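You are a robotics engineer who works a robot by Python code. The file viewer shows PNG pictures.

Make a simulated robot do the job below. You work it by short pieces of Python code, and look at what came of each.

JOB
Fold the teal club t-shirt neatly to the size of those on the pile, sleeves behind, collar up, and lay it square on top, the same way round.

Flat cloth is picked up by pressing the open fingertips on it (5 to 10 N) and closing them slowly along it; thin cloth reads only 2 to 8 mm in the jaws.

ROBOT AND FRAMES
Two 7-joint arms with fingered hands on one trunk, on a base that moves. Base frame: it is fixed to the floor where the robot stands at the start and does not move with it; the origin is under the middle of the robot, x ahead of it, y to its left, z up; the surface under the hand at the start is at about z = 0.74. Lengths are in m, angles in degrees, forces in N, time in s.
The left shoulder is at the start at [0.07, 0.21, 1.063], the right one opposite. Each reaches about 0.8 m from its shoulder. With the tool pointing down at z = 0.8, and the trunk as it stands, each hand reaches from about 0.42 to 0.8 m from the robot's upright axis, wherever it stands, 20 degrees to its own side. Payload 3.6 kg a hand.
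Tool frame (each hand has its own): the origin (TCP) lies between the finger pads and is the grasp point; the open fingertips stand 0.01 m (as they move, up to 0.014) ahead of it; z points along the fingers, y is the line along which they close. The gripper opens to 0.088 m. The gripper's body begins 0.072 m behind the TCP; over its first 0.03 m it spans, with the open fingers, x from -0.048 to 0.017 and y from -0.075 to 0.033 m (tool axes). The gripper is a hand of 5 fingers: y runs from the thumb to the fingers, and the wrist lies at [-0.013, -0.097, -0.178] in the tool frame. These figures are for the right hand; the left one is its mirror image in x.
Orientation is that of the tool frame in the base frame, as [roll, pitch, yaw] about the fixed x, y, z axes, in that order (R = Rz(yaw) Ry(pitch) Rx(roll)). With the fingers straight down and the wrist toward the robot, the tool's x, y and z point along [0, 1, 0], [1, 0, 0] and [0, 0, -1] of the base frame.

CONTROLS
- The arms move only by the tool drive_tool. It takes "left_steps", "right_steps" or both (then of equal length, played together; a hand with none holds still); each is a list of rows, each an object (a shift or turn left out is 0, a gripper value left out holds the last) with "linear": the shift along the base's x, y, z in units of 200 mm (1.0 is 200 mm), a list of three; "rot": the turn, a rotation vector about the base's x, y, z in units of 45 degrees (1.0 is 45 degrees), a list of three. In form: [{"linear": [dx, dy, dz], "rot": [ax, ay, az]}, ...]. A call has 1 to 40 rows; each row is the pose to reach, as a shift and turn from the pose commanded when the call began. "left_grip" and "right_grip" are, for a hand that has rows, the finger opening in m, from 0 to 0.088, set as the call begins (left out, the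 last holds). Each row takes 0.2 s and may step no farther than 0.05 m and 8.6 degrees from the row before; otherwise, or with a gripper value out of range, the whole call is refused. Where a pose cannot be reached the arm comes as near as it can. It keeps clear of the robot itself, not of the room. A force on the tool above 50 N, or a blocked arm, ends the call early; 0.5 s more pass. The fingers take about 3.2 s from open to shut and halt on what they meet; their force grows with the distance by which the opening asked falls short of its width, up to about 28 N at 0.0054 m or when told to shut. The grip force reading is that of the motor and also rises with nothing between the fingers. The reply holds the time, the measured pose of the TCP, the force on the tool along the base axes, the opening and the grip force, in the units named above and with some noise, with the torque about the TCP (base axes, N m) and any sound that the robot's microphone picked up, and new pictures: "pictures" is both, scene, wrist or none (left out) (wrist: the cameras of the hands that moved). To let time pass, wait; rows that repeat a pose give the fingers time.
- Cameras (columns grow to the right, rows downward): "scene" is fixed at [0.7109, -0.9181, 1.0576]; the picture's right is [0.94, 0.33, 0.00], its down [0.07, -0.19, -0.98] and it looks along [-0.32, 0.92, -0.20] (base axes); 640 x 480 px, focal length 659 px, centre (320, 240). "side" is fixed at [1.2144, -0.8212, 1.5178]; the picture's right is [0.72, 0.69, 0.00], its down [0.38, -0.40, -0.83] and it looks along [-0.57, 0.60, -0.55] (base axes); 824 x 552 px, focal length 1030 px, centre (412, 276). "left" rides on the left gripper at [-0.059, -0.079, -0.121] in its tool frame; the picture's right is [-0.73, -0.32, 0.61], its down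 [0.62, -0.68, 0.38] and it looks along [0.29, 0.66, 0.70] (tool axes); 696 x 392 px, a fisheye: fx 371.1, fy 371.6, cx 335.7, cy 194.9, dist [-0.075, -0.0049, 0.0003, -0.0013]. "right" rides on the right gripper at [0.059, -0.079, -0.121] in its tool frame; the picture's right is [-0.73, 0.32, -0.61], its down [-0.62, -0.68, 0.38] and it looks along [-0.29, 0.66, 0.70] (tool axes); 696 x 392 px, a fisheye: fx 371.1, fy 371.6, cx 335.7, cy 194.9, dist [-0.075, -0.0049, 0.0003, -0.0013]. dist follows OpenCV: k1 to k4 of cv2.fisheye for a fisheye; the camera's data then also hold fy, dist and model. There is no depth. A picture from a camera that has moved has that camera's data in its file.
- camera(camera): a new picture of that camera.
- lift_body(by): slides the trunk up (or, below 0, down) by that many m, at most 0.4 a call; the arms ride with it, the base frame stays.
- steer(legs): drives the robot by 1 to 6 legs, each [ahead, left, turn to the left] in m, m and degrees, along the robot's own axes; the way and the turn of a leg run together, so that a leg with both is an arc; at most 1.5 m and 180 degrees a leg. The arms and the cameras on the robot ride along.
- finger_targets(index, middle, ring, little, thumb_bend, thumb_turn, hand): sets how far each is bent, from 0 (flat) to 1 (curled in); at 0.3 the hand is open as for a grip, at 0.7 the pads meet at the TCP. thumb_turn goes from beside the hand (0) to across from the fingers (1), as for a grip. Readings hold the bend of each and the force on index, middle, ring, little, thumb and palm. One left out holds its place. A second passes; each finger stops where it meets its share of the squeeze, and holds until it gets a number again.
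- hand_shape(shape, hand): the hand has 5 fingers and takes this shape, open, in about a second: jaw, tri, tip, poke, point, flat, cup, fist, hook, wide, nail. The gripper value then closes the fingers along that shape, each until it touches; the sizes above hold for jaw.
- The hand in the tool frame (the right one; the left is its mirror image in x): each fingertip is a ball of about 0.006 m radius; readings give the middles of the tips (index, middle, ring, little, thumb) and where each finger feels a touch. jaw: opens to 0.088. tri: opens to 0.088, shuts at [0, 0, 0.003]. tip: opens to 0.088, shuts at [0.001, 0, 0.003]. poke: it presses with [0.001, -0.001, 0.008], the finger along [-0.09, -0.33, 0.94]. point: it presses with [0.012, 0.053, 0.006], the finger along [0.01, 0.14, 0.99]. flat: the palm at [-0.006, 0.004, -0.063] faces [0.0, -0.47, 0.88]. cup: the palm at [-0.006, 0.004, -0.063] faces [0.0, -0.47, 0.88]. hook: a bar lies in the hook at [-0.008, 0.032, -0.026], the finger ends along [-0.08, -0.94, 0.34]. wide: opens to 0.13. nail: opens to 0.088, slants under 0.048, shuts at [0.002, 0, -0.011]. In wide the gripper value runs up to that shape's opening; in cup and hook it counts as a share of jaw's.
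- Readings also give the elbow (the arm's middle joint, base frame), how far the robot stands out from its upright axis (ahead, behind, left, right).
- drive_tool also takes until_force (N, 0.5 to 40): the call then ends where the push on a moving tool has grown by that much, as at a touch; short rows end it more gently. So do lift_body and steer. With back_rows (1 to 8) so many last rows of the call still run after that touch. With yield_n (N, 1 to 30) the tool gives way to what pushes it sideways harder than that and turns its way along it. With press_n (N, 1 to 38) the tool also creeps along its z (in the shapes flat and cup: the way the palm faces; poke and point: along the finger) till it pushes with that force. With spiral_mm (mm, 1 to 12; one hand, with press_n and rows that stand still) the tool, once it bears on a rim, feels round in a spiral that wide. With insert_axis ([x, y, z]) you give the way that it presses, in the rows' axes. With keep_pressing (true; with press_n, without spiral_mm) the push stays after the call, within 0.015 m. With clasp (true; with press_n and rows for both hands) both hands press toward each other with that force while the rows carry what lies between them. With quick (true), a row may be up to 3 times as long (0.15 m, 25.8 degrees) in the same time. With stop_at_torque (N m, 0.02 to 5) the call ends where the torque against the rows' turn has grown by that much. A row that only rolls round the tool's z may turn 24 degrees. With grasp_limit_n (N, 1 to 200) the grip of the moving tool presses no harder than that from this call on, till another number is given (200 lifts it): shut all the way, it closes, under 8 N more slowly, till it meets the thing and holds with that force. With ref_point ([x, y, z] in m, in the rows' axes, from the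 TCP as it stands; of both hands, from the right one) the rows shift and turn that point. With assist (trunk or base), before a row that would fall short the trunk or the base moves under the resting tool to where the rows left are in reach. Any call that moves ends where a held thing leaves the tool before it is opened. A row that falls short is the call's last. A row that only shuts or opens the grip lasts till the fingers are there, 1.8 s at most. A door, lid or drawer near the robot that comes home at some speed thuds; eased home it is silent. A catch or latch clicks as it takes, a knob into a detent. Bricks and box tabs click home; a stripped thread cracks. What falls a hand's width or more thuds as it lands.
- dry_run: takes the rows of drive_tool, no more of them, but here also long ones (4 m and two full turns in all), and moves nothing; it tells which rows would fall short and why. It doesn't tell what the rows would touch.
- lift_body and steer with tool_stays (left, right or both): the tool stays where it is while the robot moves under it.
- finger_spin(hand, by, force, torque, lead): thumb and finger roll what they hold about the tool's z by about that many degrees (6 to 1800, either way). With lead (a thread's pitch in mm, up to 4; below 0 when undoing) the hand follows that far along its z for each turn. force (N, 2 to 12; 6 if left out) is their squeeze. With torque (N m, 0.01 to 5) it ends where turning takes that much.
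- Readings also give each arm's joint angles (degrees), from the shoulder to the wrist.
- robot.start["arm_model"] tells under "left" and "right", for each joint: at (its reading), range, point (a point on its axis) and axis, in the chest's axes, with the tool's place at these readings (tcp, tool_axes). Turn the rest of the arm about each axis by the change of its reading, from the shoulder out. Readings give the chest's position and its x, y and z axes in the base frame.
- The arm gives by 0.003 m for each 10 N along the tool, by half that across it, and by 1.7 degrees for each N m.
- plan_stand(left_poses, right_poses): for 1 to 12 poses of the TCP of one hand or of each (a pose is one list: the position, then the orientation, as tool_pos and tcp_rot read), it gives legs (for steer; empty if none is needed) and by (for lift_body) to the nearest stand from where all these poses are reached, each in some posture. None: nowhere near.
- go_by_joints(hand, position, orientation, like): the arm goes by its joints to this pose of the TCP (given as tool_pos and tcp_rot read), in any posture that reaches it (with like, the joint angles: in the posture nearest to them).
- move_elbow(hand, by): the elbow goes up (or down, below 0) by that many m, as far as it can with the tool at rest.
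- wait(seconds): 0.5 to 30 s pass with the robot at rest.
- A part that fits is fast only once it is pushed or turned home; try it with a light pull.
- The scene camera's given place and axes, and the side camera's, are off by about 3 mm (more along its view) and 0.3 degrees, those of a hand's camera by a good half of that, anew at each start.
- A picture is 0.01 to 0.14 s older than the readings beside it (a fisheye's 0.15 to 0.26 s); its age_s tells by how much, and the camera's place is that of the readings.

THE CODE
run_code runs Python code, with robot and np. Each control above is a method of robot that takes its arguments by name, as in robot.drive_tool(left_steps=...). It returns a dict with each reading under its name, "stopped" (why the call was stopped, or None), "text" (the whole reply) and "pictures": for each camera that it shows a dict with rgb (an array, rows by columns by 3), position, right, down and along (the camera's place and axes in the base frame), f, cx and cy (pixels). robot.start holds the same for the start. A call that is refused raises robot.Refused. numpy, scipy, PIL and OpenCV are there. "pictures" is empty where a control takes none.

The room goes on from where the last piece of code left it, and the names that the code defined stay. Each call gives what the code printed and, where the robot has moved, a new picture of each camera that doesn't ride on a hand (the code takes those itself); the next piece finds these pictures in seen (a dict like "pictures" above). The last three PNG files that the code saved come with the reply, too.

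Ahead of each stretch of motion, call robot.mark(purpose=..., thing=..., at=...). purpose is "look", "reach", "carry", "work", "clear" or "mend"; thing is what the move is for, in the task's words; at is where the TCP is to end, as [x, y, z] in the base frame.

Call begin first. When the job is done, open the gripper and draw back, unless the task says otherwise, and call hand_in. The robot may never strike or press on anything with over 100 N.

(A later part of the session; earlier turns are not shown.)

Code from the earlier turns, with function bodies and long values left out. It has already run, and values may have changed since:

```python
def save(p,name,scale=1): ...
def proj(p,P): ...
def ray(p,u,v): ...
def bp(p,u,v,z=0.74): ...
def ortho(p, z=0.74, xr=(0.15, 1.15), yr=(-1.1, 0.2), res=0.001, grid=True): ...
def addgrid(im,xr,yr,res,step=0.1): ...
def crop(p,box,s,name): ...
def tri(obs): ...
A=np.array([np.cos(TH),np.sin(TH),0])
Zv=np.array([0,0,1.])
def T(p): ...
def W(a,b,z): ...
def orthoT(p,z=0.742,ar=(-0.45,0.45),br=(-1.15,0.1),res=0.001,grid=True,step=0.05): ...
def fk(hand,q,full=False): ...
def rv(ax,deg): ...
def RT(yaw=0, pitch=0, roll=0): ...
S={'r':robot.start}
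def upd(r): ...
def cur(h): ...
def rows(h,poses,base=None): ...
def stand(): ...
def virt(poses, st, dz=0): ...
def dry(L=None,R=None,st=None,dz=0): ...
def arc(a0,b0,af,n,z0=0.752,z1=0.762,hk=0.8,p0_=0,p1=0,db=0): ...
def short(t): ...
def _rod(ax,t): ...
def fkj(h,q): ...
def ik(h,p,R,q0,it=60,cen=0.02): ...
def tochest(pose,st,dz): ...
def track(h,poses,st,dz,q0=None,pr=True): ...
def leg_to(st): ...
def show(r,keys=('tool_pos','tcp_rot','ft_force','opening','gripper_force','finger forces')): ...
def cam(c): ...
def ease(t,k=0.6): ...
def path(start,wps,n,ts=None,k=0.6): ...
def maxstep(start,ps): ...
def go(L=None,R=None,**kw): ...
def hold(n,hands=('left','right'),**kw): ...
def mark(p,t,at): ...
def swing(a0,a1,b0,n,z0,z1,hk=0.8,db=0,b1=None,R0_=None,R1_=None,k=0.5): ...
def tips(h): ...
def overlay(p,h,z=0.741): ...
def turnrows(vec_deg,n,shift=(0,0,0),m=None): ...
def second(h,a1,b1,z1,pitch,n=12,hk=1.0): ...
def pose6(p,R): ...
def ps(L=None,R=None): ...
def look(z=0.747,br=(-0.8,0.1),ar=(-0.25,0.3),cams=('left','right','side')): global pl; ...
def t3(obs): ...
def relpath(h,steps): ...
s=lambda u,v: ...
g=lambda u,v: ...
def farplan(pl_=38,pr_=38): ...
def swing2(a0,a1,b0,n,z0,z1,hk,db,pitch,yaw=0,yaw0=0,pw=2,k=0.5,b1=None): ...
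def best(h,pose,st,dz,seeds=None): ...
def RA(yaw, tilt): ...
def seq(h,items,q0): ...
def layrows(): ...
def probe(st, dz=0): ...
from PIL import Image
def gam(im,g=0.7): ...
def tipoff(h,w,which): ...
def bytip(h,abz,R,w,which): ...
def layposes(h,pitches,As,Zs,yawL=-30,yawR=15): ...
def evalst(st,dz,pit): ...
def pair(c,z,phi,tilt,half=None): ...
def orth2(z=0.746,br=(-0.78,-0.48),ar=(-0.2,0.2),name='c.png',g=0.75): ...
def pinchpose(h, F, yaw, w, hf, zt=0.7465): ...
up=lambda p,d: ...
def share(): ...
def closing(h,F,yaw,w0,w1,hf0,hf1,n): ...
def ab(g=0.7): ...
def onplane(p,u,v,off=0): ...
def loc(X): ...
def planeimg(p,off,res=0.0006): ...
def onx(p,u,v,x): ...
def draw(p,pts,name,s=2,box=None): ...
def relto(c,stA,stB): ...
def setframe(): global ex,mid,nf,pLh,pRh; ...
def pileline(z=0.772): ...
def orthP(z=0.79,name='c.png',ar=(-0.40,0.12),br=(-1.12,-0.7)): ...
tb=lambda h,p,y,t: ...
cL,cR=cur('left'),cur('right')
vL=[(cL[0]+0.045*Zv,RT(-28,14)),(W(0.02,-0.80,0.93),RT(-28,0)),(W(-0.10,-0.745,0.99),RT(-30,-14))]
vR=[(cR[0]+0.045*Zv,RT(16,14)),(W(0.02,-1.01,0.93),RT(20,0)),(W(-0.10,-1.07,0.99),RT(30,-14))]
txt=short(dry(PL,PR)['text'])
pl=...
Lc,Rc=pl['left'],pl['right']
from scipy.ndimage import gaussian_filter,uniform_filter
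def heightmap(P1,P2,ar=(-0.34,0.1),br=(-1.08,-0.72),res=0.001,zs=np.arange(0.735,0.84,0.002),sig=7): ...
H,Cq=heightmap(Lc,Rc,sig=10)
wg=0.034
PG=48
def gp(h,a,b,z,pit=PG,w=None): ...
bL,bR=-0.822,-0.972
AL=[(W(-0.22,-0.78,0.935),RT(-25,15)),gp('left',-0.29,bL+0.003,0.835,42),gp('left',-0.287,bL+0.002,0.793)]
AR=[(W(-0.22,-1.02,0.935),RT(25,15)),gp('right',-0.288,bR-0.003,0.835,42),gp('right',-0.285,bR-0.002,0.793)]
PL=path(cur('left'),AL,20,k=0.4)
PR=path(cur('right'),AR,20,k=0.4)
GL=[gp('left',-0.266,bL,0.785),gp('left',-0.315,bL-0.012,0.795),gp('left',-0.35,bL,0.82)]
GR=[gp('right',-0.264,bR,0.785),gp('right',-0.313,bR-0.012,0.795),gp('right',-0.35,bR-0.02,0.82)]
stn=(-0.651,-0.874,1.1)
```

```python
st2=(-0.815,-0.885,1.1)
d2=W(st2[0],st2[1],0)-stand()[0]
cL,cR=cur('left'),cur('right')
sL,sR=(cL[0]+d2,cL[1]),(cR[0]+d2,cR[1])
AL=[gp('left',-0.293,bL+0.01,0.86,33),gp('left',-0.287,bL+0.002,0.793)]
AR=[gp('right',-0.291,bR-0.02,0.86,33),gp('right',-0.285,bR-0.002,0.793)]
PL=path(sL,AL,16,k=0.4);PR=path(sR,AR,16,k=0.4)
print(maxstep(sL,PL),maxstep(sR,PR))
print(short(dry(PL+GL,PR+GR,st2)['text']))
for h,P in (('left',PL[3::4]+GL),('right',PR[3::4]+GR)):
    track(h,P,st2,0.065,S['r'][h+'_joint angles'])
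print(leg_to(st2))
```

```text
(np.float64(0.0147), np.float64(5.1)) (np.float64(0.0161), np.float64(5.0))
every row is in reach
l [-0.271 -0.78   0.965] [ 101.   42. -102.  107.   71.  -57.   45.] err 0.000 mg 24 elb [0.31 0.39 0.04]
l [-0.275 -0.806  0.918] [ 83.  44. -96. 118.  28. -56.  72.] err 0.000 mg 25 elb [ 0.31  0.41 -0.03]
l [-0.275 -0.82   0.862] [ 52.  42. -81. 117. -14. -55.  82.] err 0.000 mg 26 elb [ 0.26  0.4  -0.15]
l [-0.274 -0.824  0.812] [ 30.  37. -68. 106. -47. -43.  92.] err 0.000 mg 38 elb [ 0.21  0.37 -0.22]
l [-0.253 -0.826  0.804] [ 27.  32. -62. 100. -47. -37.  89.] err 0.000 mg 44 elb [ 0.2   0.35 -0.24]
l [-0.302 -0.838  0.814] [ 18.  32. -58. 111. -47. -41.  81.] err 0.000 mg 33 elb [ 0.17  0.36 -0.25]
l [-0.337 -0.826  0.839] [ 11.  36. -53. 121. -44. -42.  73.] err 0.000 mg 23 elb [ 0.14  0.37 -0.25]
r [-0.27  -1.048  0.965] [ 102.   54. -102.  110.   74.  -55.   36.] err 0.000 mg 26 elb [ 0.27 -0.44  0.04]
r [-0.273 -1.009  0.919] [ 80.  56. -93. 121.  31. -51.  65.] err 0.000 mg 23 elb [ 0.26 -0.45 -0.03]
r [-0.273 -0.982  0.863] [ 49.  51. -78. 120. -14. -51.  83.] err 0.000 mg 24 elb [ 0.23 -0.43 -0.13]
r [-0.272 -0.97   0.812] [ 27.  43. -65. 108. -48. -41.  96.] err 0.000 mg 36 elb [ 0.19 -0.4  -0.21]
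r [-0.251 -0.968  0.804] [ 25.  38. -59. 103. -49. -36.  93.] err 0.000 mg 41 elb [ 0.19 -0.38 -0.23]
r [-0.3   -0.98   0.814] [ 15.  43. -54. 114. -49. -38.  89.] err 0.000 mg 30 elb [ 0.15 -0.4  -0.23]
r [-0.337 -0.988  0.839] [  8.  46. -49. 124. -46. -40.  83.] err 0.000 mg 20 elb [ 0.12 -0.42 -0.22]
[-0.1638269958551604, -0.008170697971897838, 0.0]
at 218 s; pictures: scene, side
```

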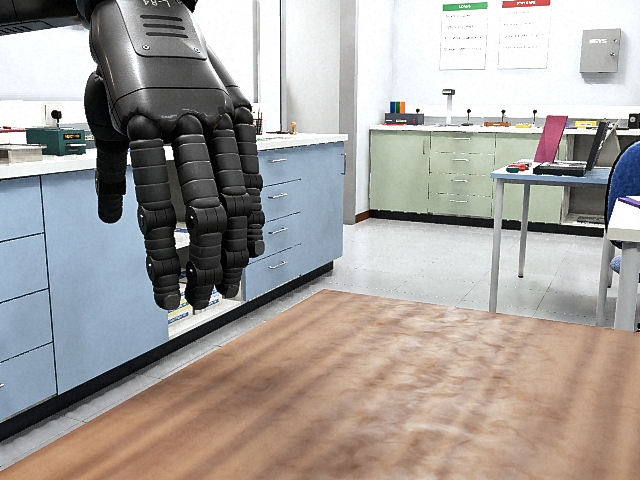

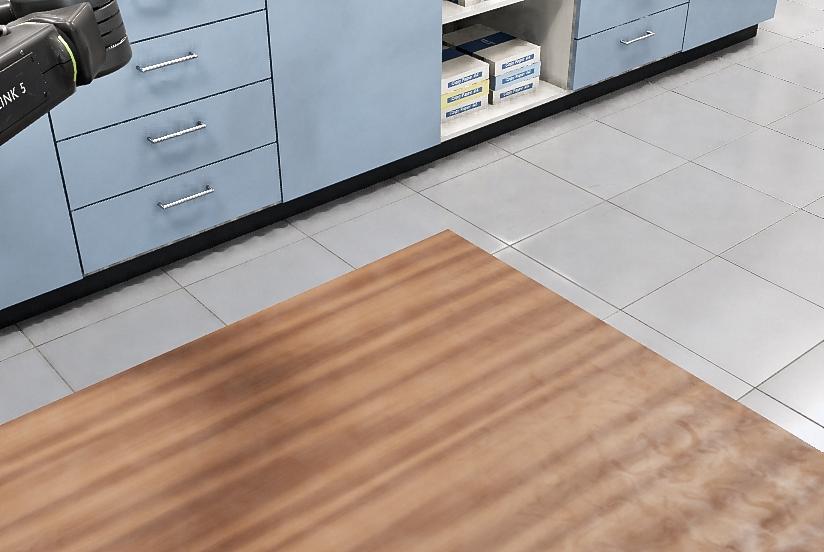

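```python
mark('reach','fold end of the t-shirt',GR[0][0])
r=upd(robot.steer(legs=[leg_to(st2)]));show(r)
plw={c:cam(c) for c in ['left','right']}
AL=[gp('left',-0.296,bL+0.01,0.86,33),gp('left',-0.292,bL+0.004,0.797)]
AR=[gp('right',-0.294,bR-0.02,0.86,33),gp('right',-0.29,bR-0.004,0.797)]
PL=path(cur('left'),AL,16,k=0.4);PR=path(cur('right'),AR,16,k=0.4)
txt=short(dry(PL,PR)['text']);print(txt)
if 'every row' in txt:
    r=go(PL,PR,left_grip=0.04,right_grip=0.04)
    for h in ['left','right']:
        print(h,[T(t).round(3).tolist() for t in tips(h)])
    pl={c:cam(c) for c in ['left','right','side','scene']}
    ab(0.8)
    Image.fromarray(gam(np.vstack([plw['left']['rgb'],plw['right']['rgb']]),0.85)).resize((1392,1568),Image.LANCZOS).save('c.png')
```

```text
t 219.8 stopped None stand [-0.817 -0.894] 1.0 chest z 1.1283
left T [-0.2658 -0.7568  0.9909] rot [  5.5  13.  -29.7] F [-0.7, 0.0, 0.7] op 0.0809 gf 0.0 ff [0.1, 0.1, 0.0, 0.0, 0.0, 0.0] q [102.  39. -96.  95.  89. -70.  26.]
right T [-0.266  -1.0817  0.9895] rot [-2.2 13.8 29.9] F [-0.3, 1.3, 0.4] op 0.0802 gf 0.1 ff [0.1, 0.0, 0.1, 0.0, 0.0, 0.0] q [ 116.   49. -115.   98.   99.  -61.   18.]
every row is in reach
t 223.5 stopped None stand [-0.817 -0.894] 1.0 chest z 1.1287
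left T [-0.2802 -0.8222  0.8156] rot [-13.  -46.5 -16.8] F [-1.3, -0.3, 0.6] op 0.0399 gf 0.0 ff [0.0, 0.0, 0.0, 0.0, 0.0, 0.0] q [ 53.  41. -98. 109. -45. -58. 109.]
right T [-0.2783 -0.971   0.8162] rot [  1.8 -48.2  17. ] F [-0.5, -1.1, -0.2] op 0.0399 gf 0.1 ff [0.0, 0.0, 0.1, 0.0, 0.0, 0.1] q [  62.   44. -109.  111.  -45.  -63.  117.]
left [[-0.263, -0.833, 0.833], [-0.258, -0.819, 0.833], [-0.257, -0.806, 0.835], [-0.259, -0.791, 0.844], [-0.296, -0.817, 0.793]]
right [[-0.262, -0.96, 0.833], [-0.257, -0.973, 0.834], [-0.254, -0.987, 0.836], [-0.256, -1.002, 0.844], [-0.293, -0.976, 0.796]]
at 223 s; pictures: scene, side, a.png, b.png, c.png
```

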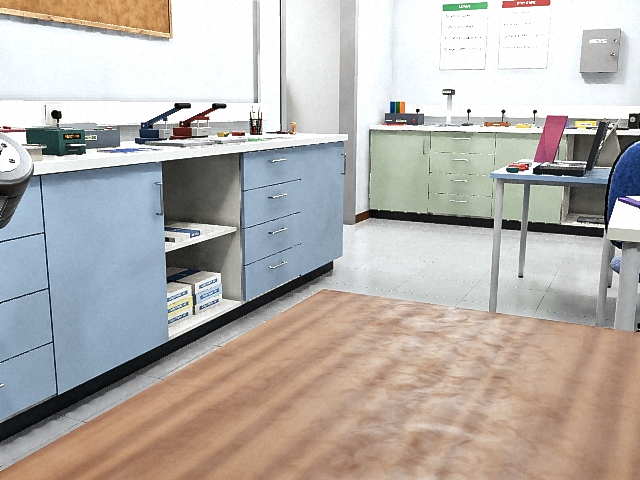

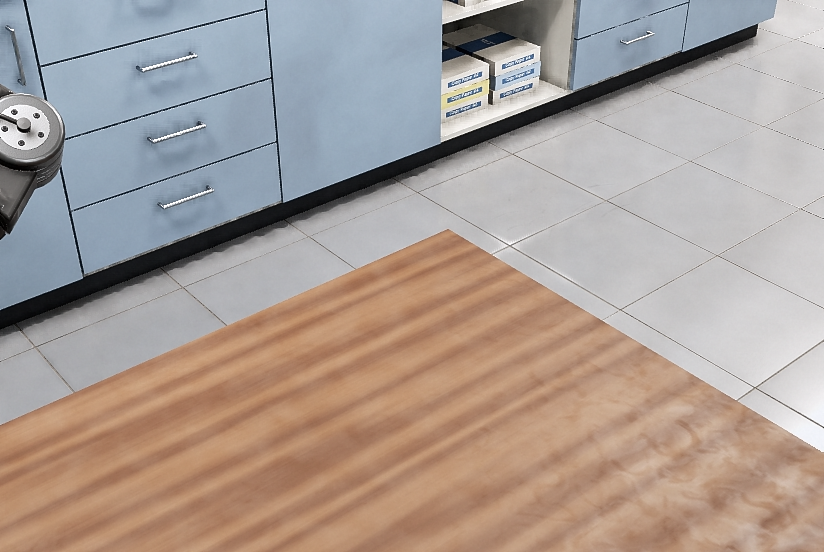

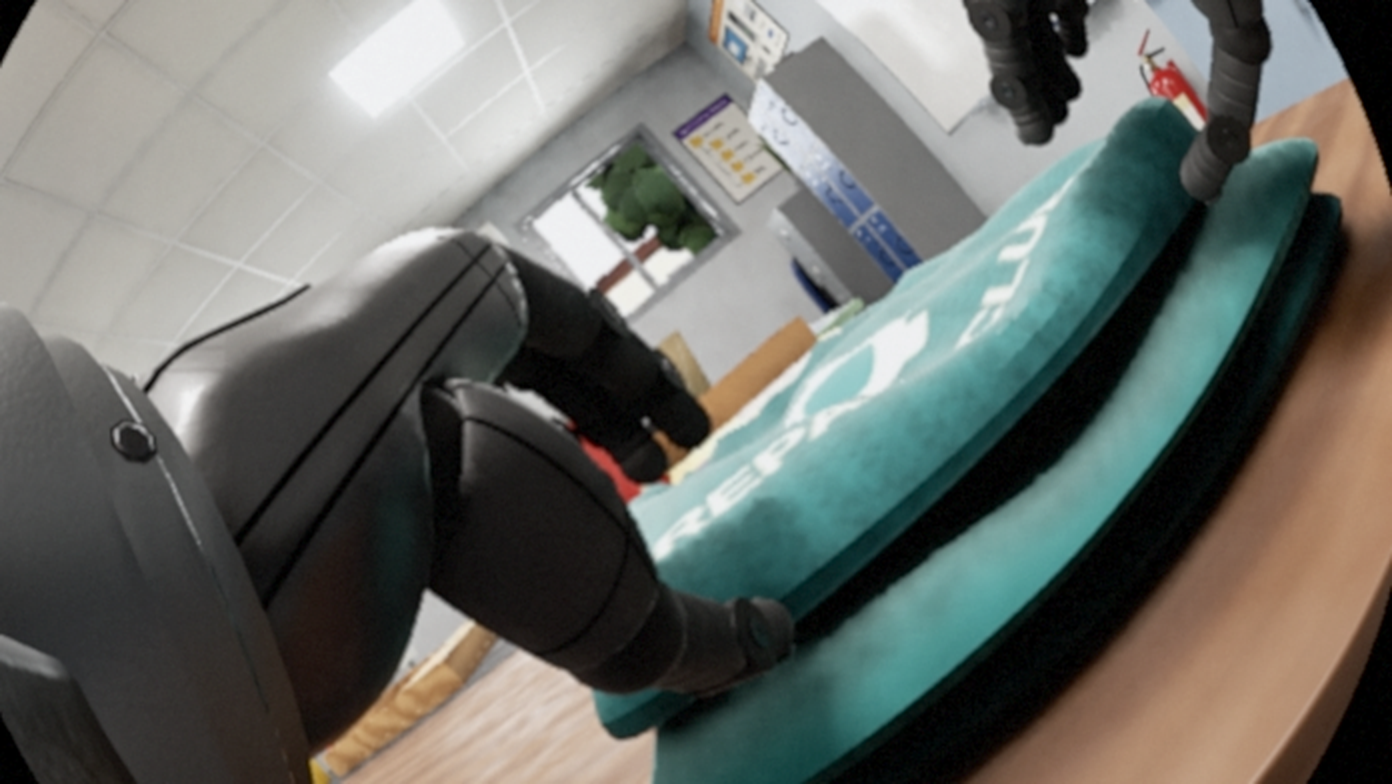

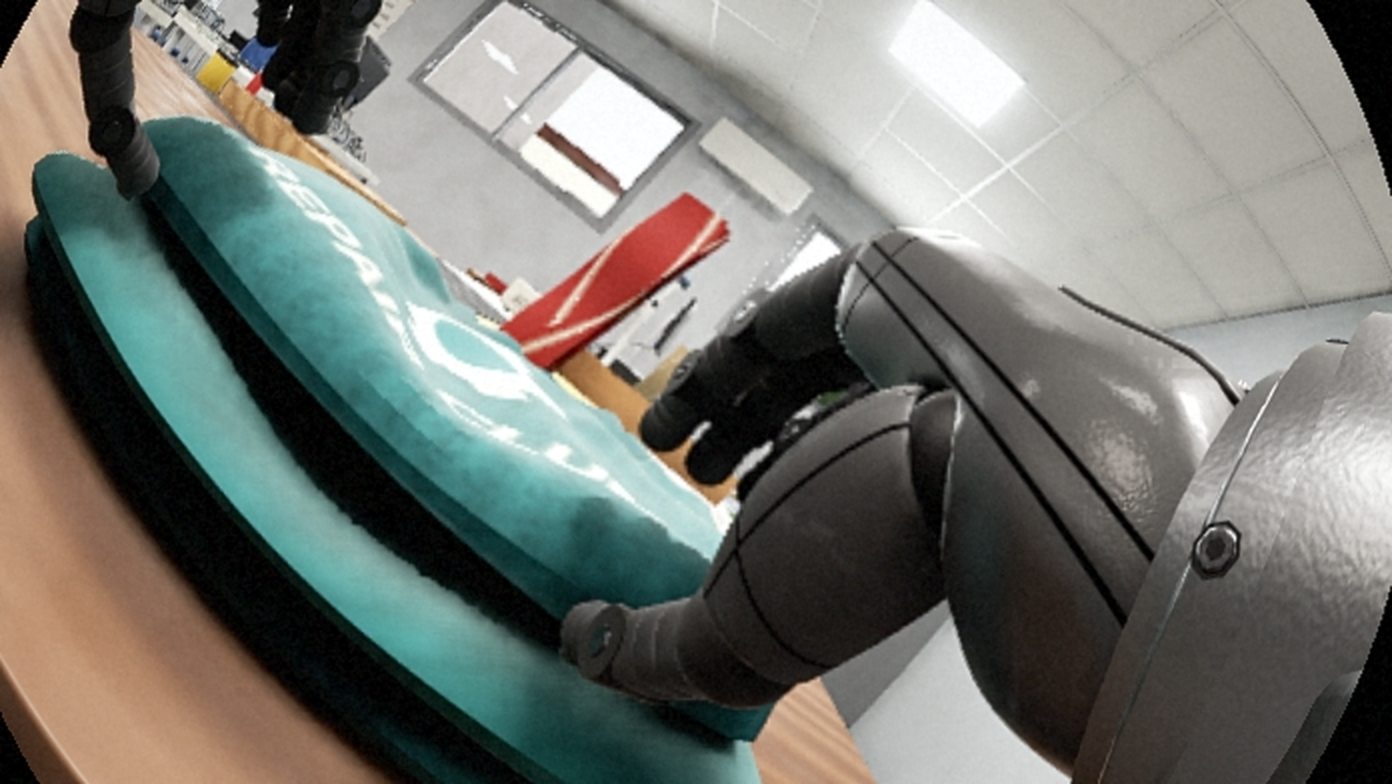

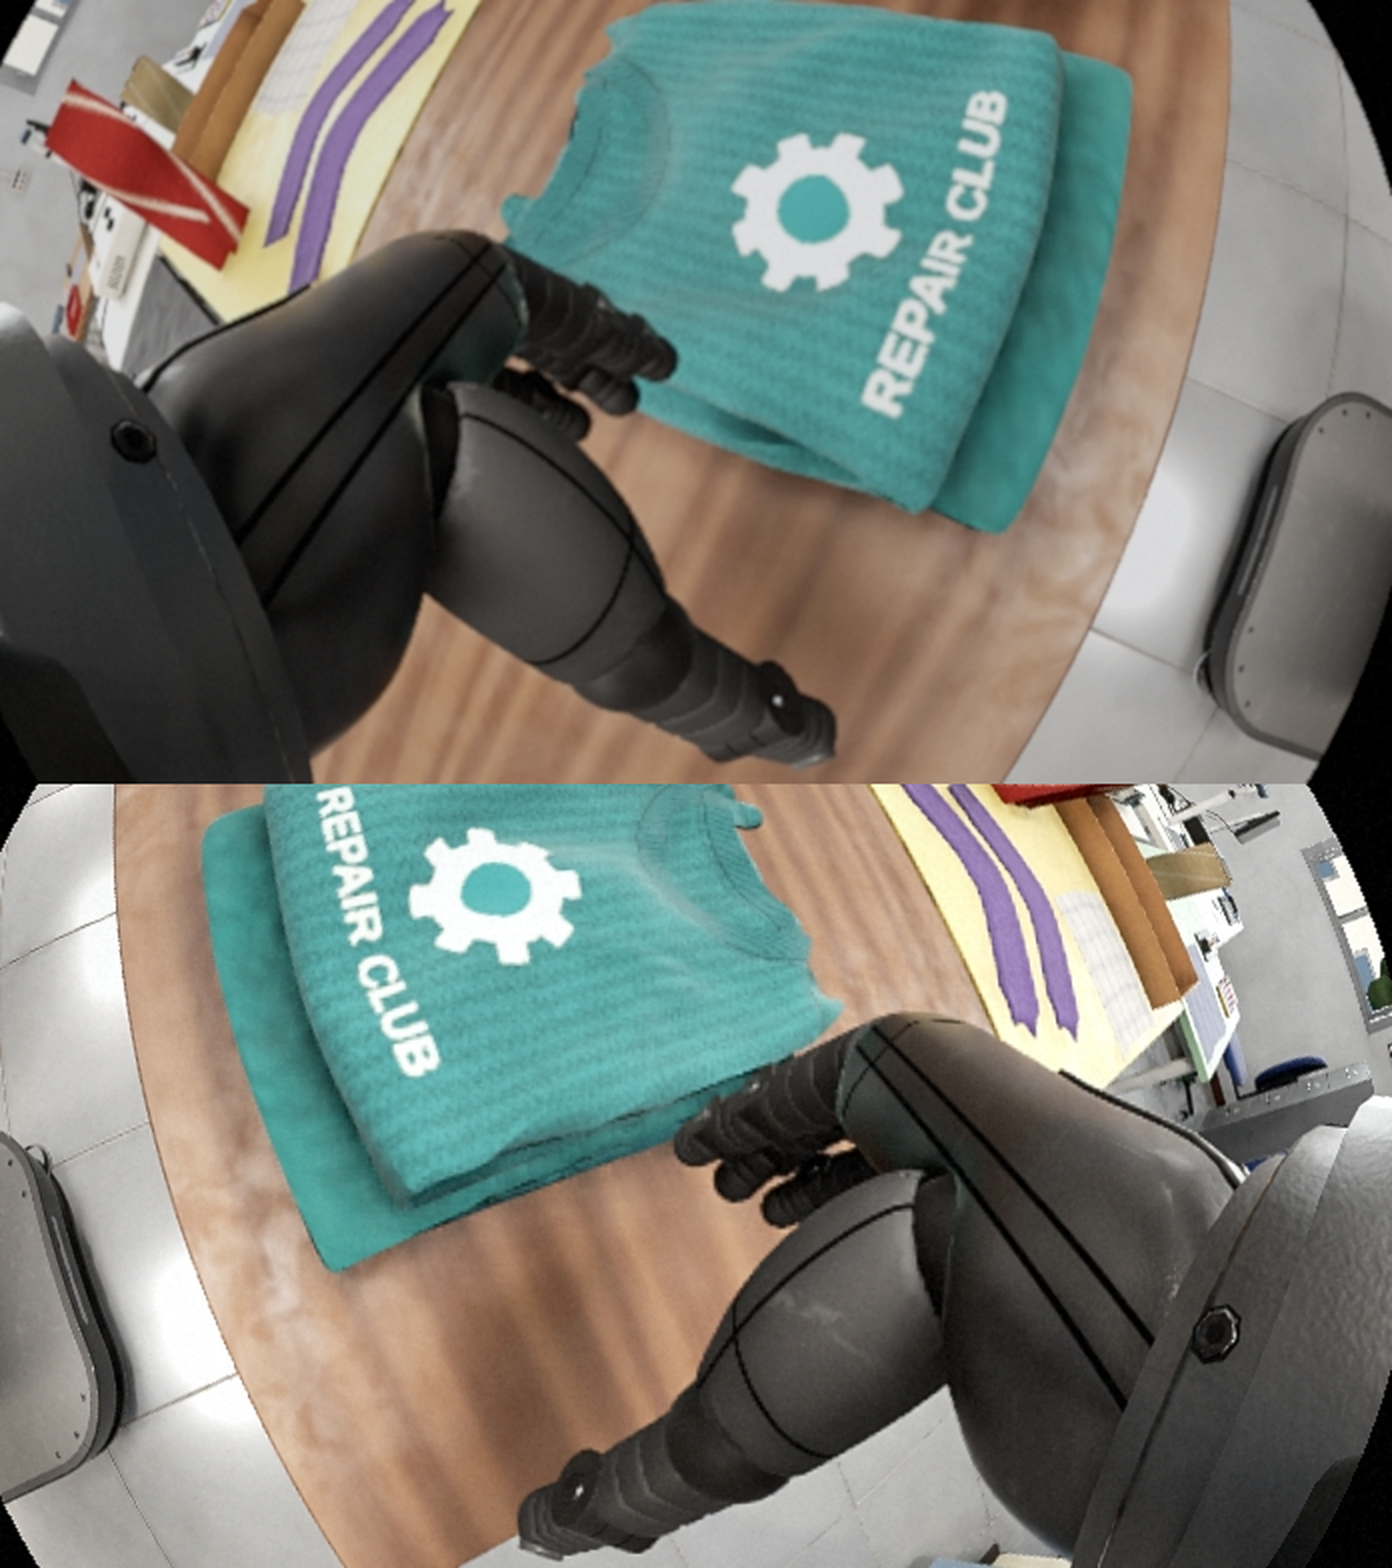

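```python
Lc,Rc=pl['left'],pl['right']
print(T(Lc['position']),T(Rc['position']))
def ona(p,u,v,a):
    d=ray(p,u/2,v/2);t=(a-T(p['position'])[0])/(d@A);return T(p['position']+t*d).round(3).tolist()
for n,p,uv in [('L under',Lc,[(800,614),(900,528),(1000,440),(1100,335)]),('R under',Rc,[(555,622),(450,545),(330,440),(230,320)])]:
    for a in (-0.265,-0.255): print(n,a,[ona(p,u,v,a)[1:] for u,v in uv])
for n,p,uv in [('L nose',Lc,[(790,590),(900,490),(1000,395),(1100,280)]),('R nose',Rc,[(560,585),(450,505),(330,400),(230,275)])]:
    print(n,[ona(p,u,v,-0.269)[1:] for u,v in uv])
for n,p,uv in [('L pile nose',Lc,[(850,757),(1000,630),(1130,490),(1250,300)]),('R pile nose',Rc,[(480,765),(330,630),(200,470),(100,310)])]:
    print(n,[ona(p,u,v,-0.307)[1:] for u,v in uv])
for n,p,uv in [('L shadow edge',Lc,[(800,650),(900,580),(1050,465),(1150,330)]),('R shadow edge',Rc,[(550,645),(430,580),(300,470),(200,320)])]:
    for a in (-0.285,-0.275): print(n,a,[ona(p,u,v,a)[1:] for u,v in uv])
print('pile corner',t3([(plw['left'],1130/2,75/2),(plw['right'],340/2,(1270-784)/2)]),t3([(plw['left'],1005/2,530/2),(plw['right'],205/2,(830-784)/2)]))
Image.fromarray(gam(Lc['rgb'],0.4)[30:392,280:696]).resize((1456,1267),Image.LANCZOS).save('a.png')
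Image.fromarray(gam(Rc['rgb'],0.4)[30:392,0:416]).resize((1456,1267),Image.LANCZOS).save('b.png')
```

```text
[-0.4336 -0.8339  0.8369] [-0.4323 -0.9597  0.8389]
L under -0.265 [[-0.826, 0.781], [-0.857, 0.781], [-0.891, 0.779], [-0.934, 0.778]]
L under -0.255 [[-0.826, 0.778], [-0.859, 0.777], [-0.894, 0.776], [-0.94, 0.775]]
R under -0.265 [[-0.971, 0.784], [-0.94, 0.781], [-0.9, 0.779], [-0.854, 0.781]]
R under -0.255 [[-0.971, 0.78], [-0.939, 0.778], [-0.896, 0.775], [-0.848, 0.777]]
L nose [[-0.828, 0.788], [-0.862, 0.789], [-0.897, 0.789], [-0.942, 0.79]]
R nose [[-0.966, 0.793], [-0.935, 0.79], [-0.895, 0.788], [-0.848, 0.79]]
L pile nose [[-0.817, 0.764], [-0.855, 0.763], [-0.895, 0.763], [-0.956, 0.767]]
R pile nose [[-0.976, 0.763], [-0.937, 0.764], [-0.894, 0.767], [-0.843, 0.77]]
L shadow edge -0.285 [[-0.822, 0.781], [-0.848, 0.778], [-0.891, 0.773], [-0.936, 0.776]]
L shadow edge -0.275 [[-0.821, 0.777], [-0.849, 0.774], [-0.895, 0.768], [-0.943, 0.772]]
R shadow edge -0.285 [[-0.972, 0.785], [-0.944, 0.779], [-0.905, 0.775], [-0.858, 0.781]]
R shadow edge -0.275 [[-0.973, 0.782], [-0.943, 0.775], [-0.902, 0.771], [-0.851, 0.777]]
pile corner (array([-0.2968, -1.0399,  0.7739]), array([0.0019, 0.0019])) (array([-0.3044, -0.7797,  0.7822]), array([0.0001, 0.0001]))
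at 223 s; pictures: a.png, b.png
```

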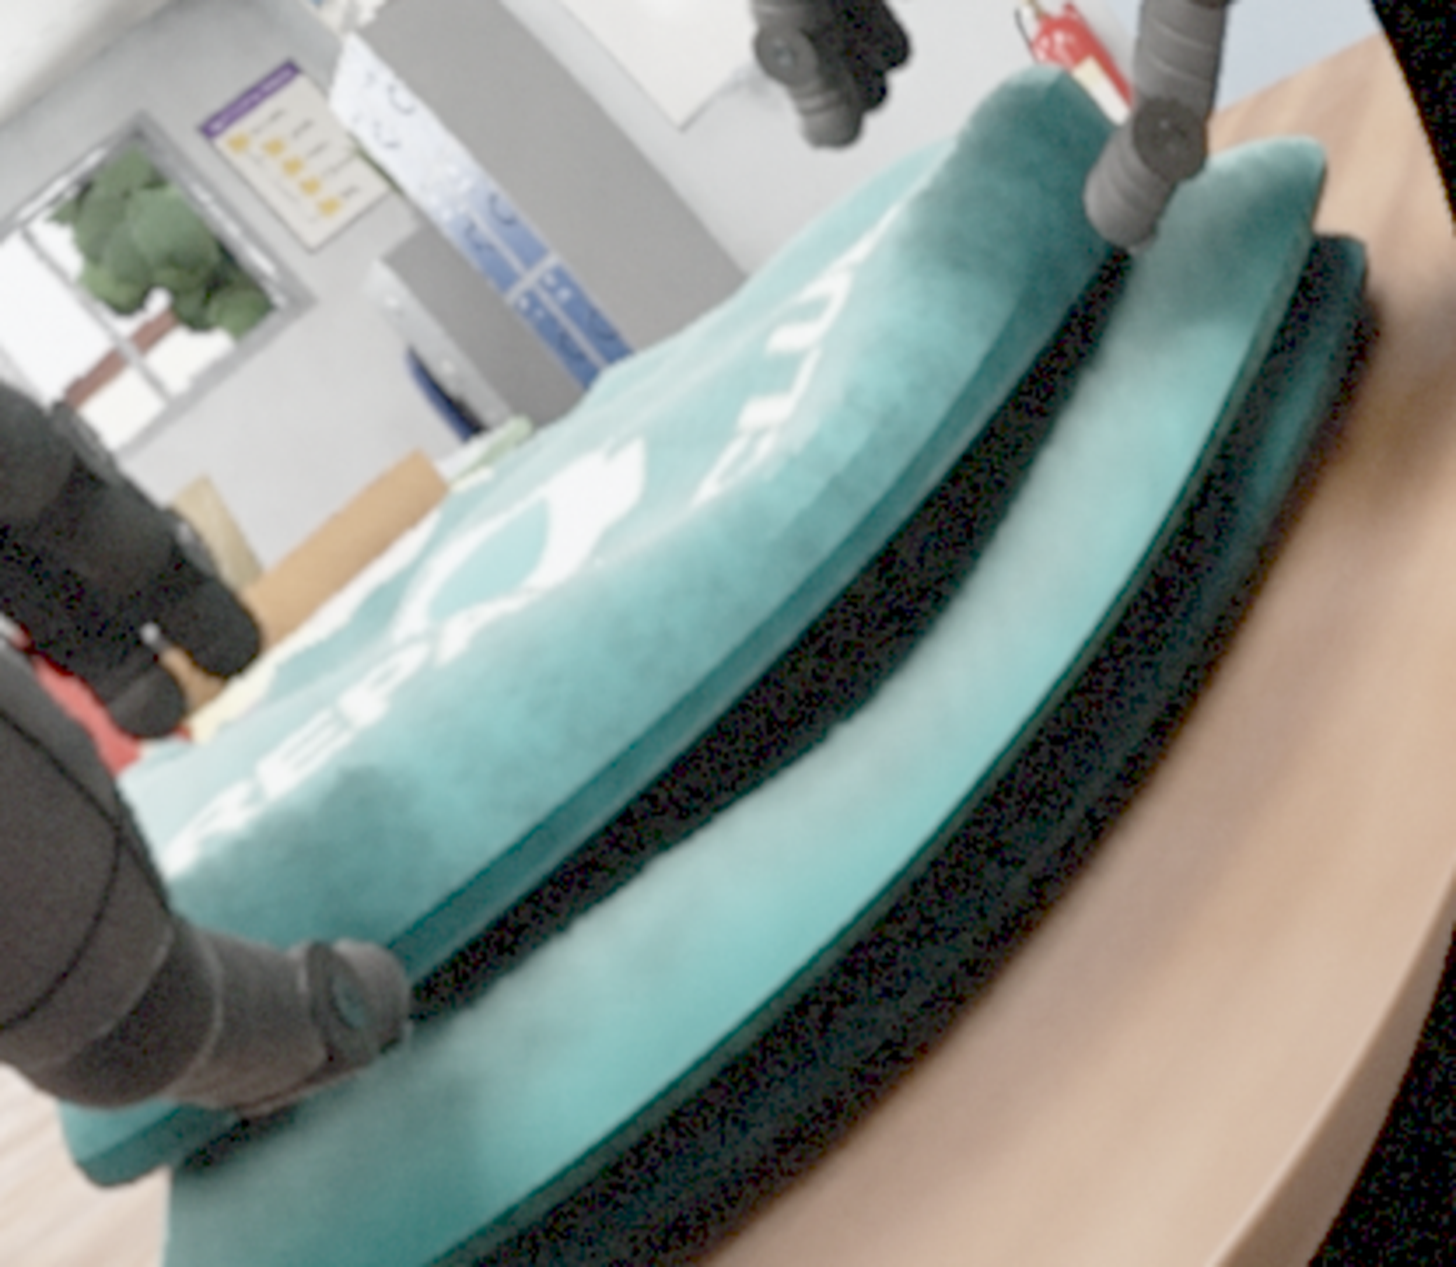

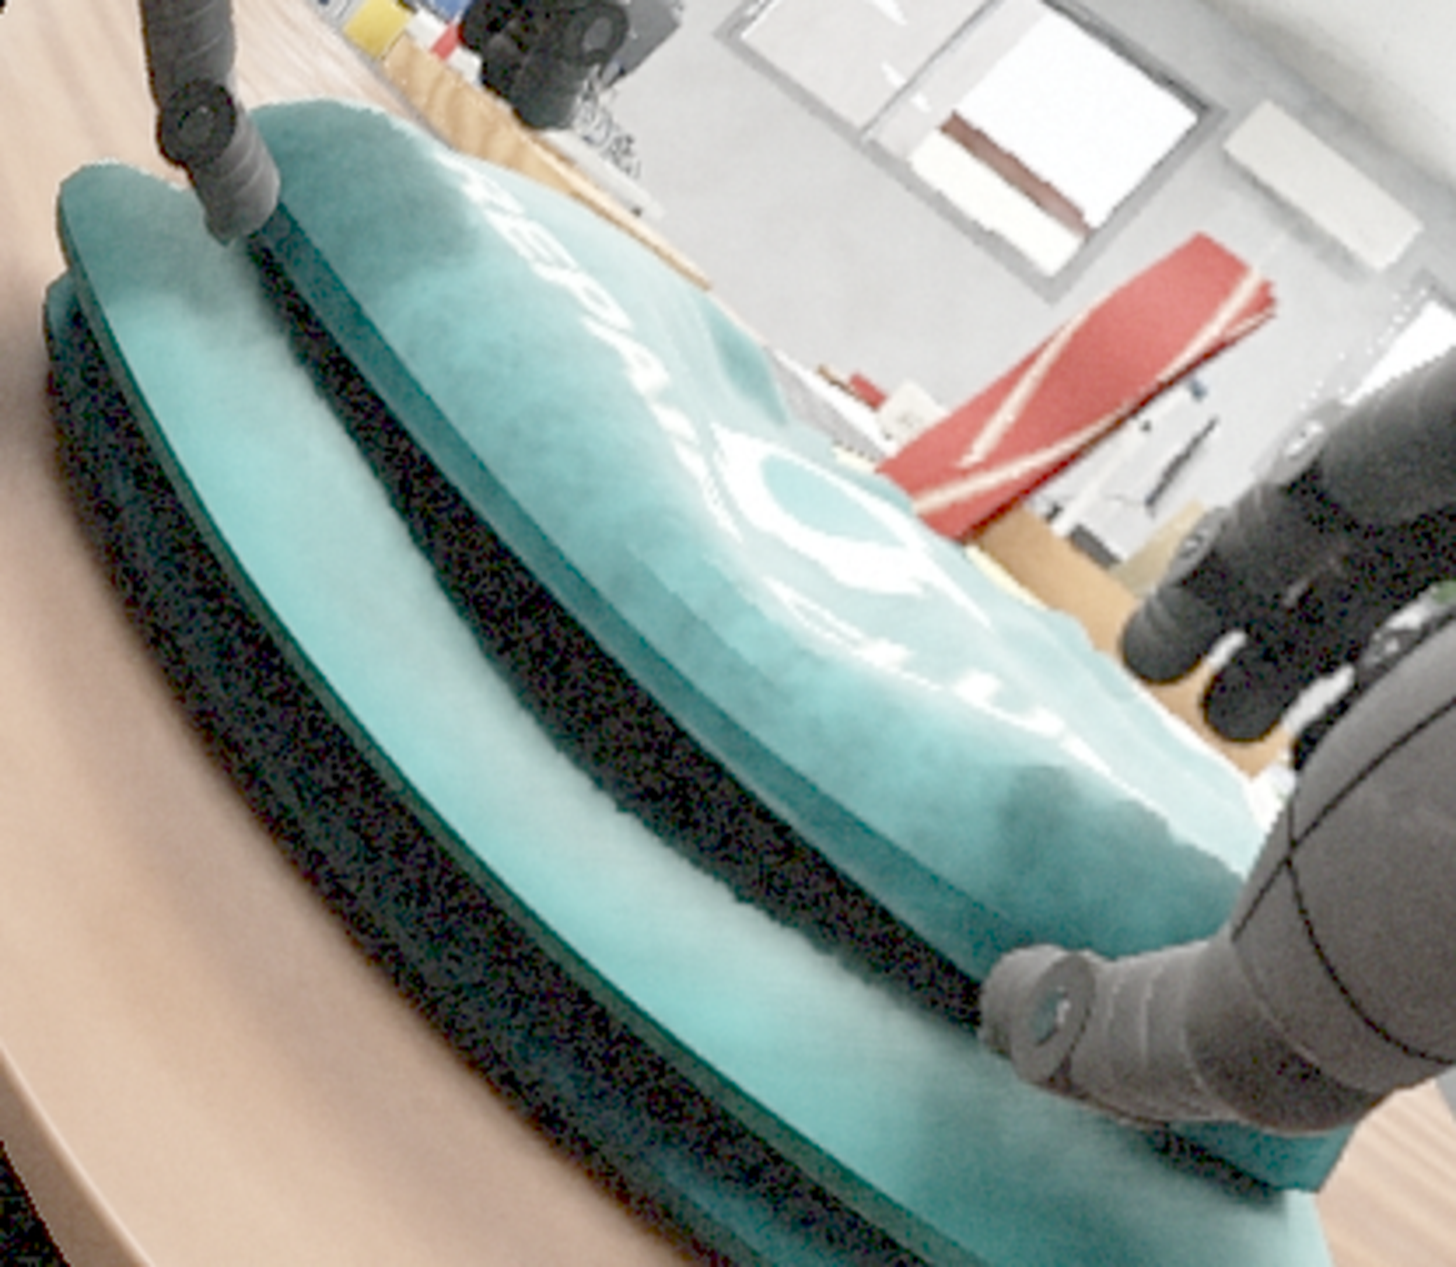

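```python
wg=0.04;YG=27
def gp(h,a,b,z,pit=PG,w=None):
    return bytip(h,(a,b,z),RT(-YG if h=='left' else YG,pit),wg if w is None else w,'thumb')
bL,bR=-0.838,-0.953
AL=[gp('left',-0.287,bL+0.008,0.789),gp('left',-0.283,bL+0.006,0.779)]
AR=[gp('right',-0.285,bR-0.008,0.789),gp('right',-0.281,bR-0.006,0.779)]
PL=path(cur('left'),AL,8,ts=[0,0.55,1],k=0.2);PR=path(cur('right'),AR,8,ts=[0,0.55,1],k=0.2)
txt=short(dry(PL+[gp('left',-0.253,bL,0.781)],PR+[gp('right',-0.251,bR,0.781)])['text']);print(txt)
if 'every row' in txt:
    r=go(PL,PR,until_force=3)
    for h in ['left','right']:
        print(h,[T(t).round(3).tolist() for t in tips(h)])
    pl={c:cam(c) for c in ['left','right','side','scene']}
    ab(0.6)
```

```text
every row is in reach
t 225.7 stopped stopped in row 8 (left hand): the force on the tool changed by as much as was asked; the commanded pose now lies on the row's line, as far along as the tool got stand [-0.817 -0.894] 1.0 chest z 1.1282
left T [-0.2701 -0.839   0.8055] rot [-16.7 -45.3 -25.2] F [-0.7, -0.7, 0.2] op 0.0399 gf 0.0 ff [0.0, 0.1, 0.0, 0.0, 1.0, 0.1] q [ 55.  40. -99. 103. -51. -46. 116.]
right T [-0.2675 -0.9523  0.8054] rot [  5.5 -48.   25.1] F [-0.1, -0.7, 0.6] op 0.0389 gf 0.0 ff [0.0, 0.0, 0.0, 0.0, 1.9, 0.0] q [  63.   43. -110.  105.  -51.  -52.  124.]
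left [[-0.255, -0.853, 0.823], [-0.248, -0.84, 0.823], [-0.244, -0.827, 0.824], [-0.244, -0.811, 0.834], [-0.284, -0.833, 0.784]]
right [[-0.253, -0.939, 0.822], [-0.246, -0.951, 0.823], [-0.242, -0.964, 0.825], [-0.241, -0.979, 0.833], [-0.28, -0.959, 0.784]]
at 226 s; pictures: scene, side, a.png, b.png
```

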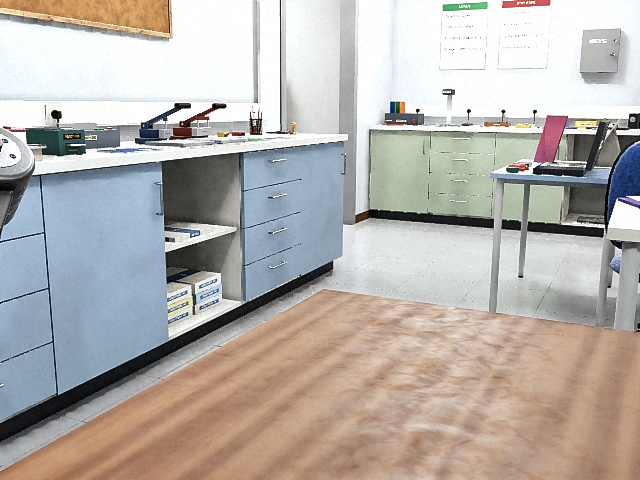

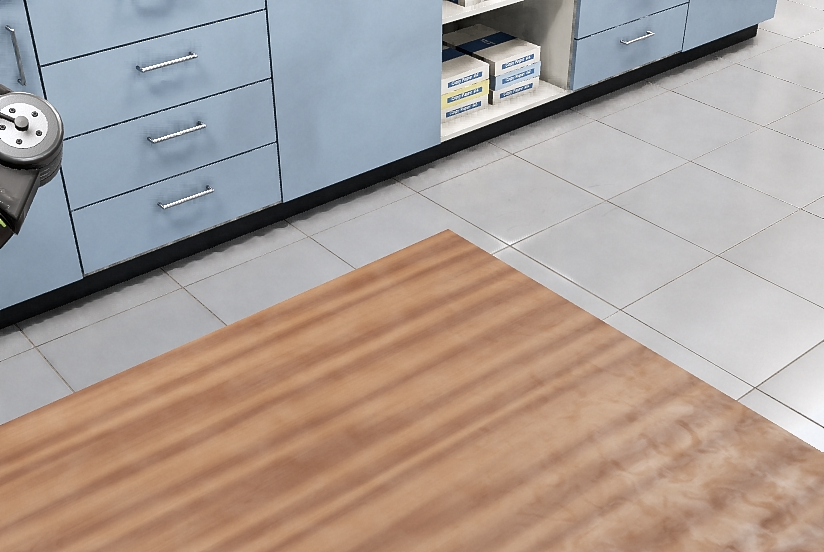

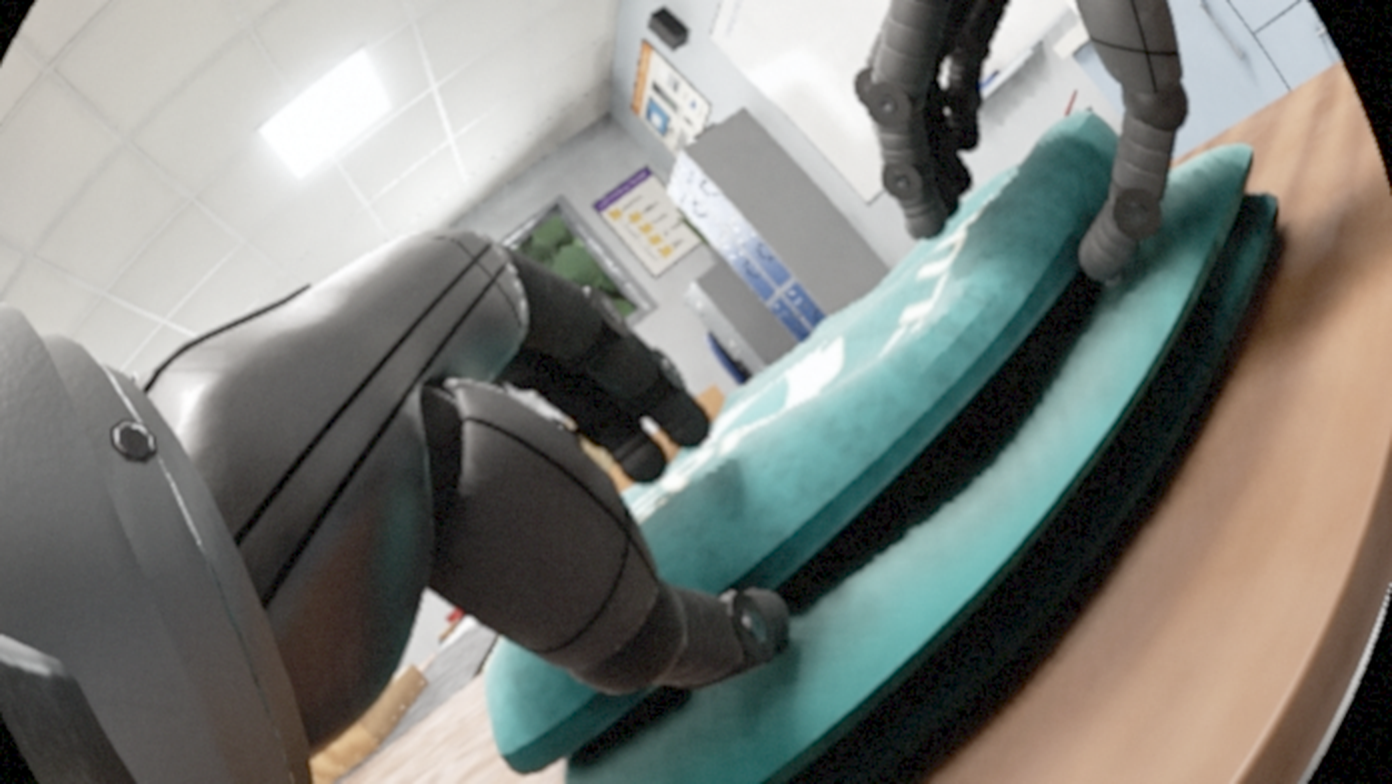

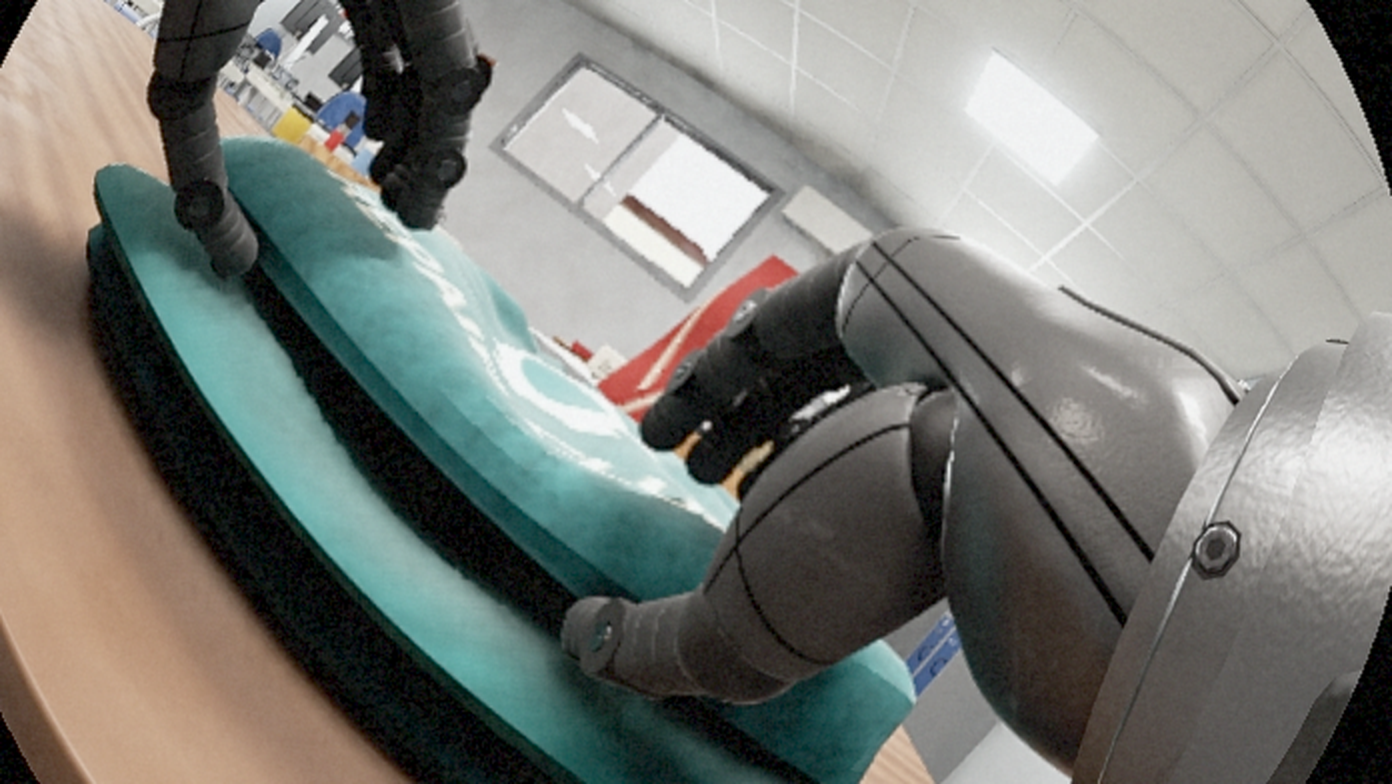

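```python
fr=(0.1,0.28,0.48,0.68,0.86,1)
r=go(relpath('left',[(0.03*f,-0.004*f,0.0008) for f in fr]),relpath('right',[(0.03*f,0.004*f,0.0008) for f in fr]))
for h in ['left','right']:
    print(h,[T(t).round(3).tolist() for t in tips(h)])
pl={c:cam(c) for c in ['left','right','side','scene']}
ab(0.6)
```

```text
t 228.0 stopped None stand [-0.817 -0.894] 1.0 chest z 1.1283
left T [-0.2398 -0.8428  0.8058] rot [-16.7 -45.3 -25.2] F [-2.0, -0.1, 0.0] op 0.0403 gf 0.0 ff [0.1, 0.0, 0.0, 0.0, 0.5, 0.0] q [ 56.  37. -97.  97. -50. -42. 118.]
right T [-0.2381 -0.9481  0.8062] rot [  5.6 -47.9  25.1] F [-2.1, -0.4, 1.4] op 0.0406 gf 0.0 ff [0.1, 0.0, 0.0, 0.1, 2.2, 0.0] q [  64.   41. -108.   99.  -50.  -48.  126.]
left [[-0.225, -0.856, 0.823], [-0.218, -0.843, 0.823], [-0.214, -0.83, 0.825], [-0.213, -0.815, 0.834], [-0.254, -0.836, 0.785]]
right [[-0.223, -0.935, 0.823], [-0.217, -0.947, 0.824], [-0.212, -0.96, 0.826], [-0.212, -0.975, 0.833], [-0.253, -0.955, 0.785]]
at 228 s; pictures: scene, side, a.png, b.png
```

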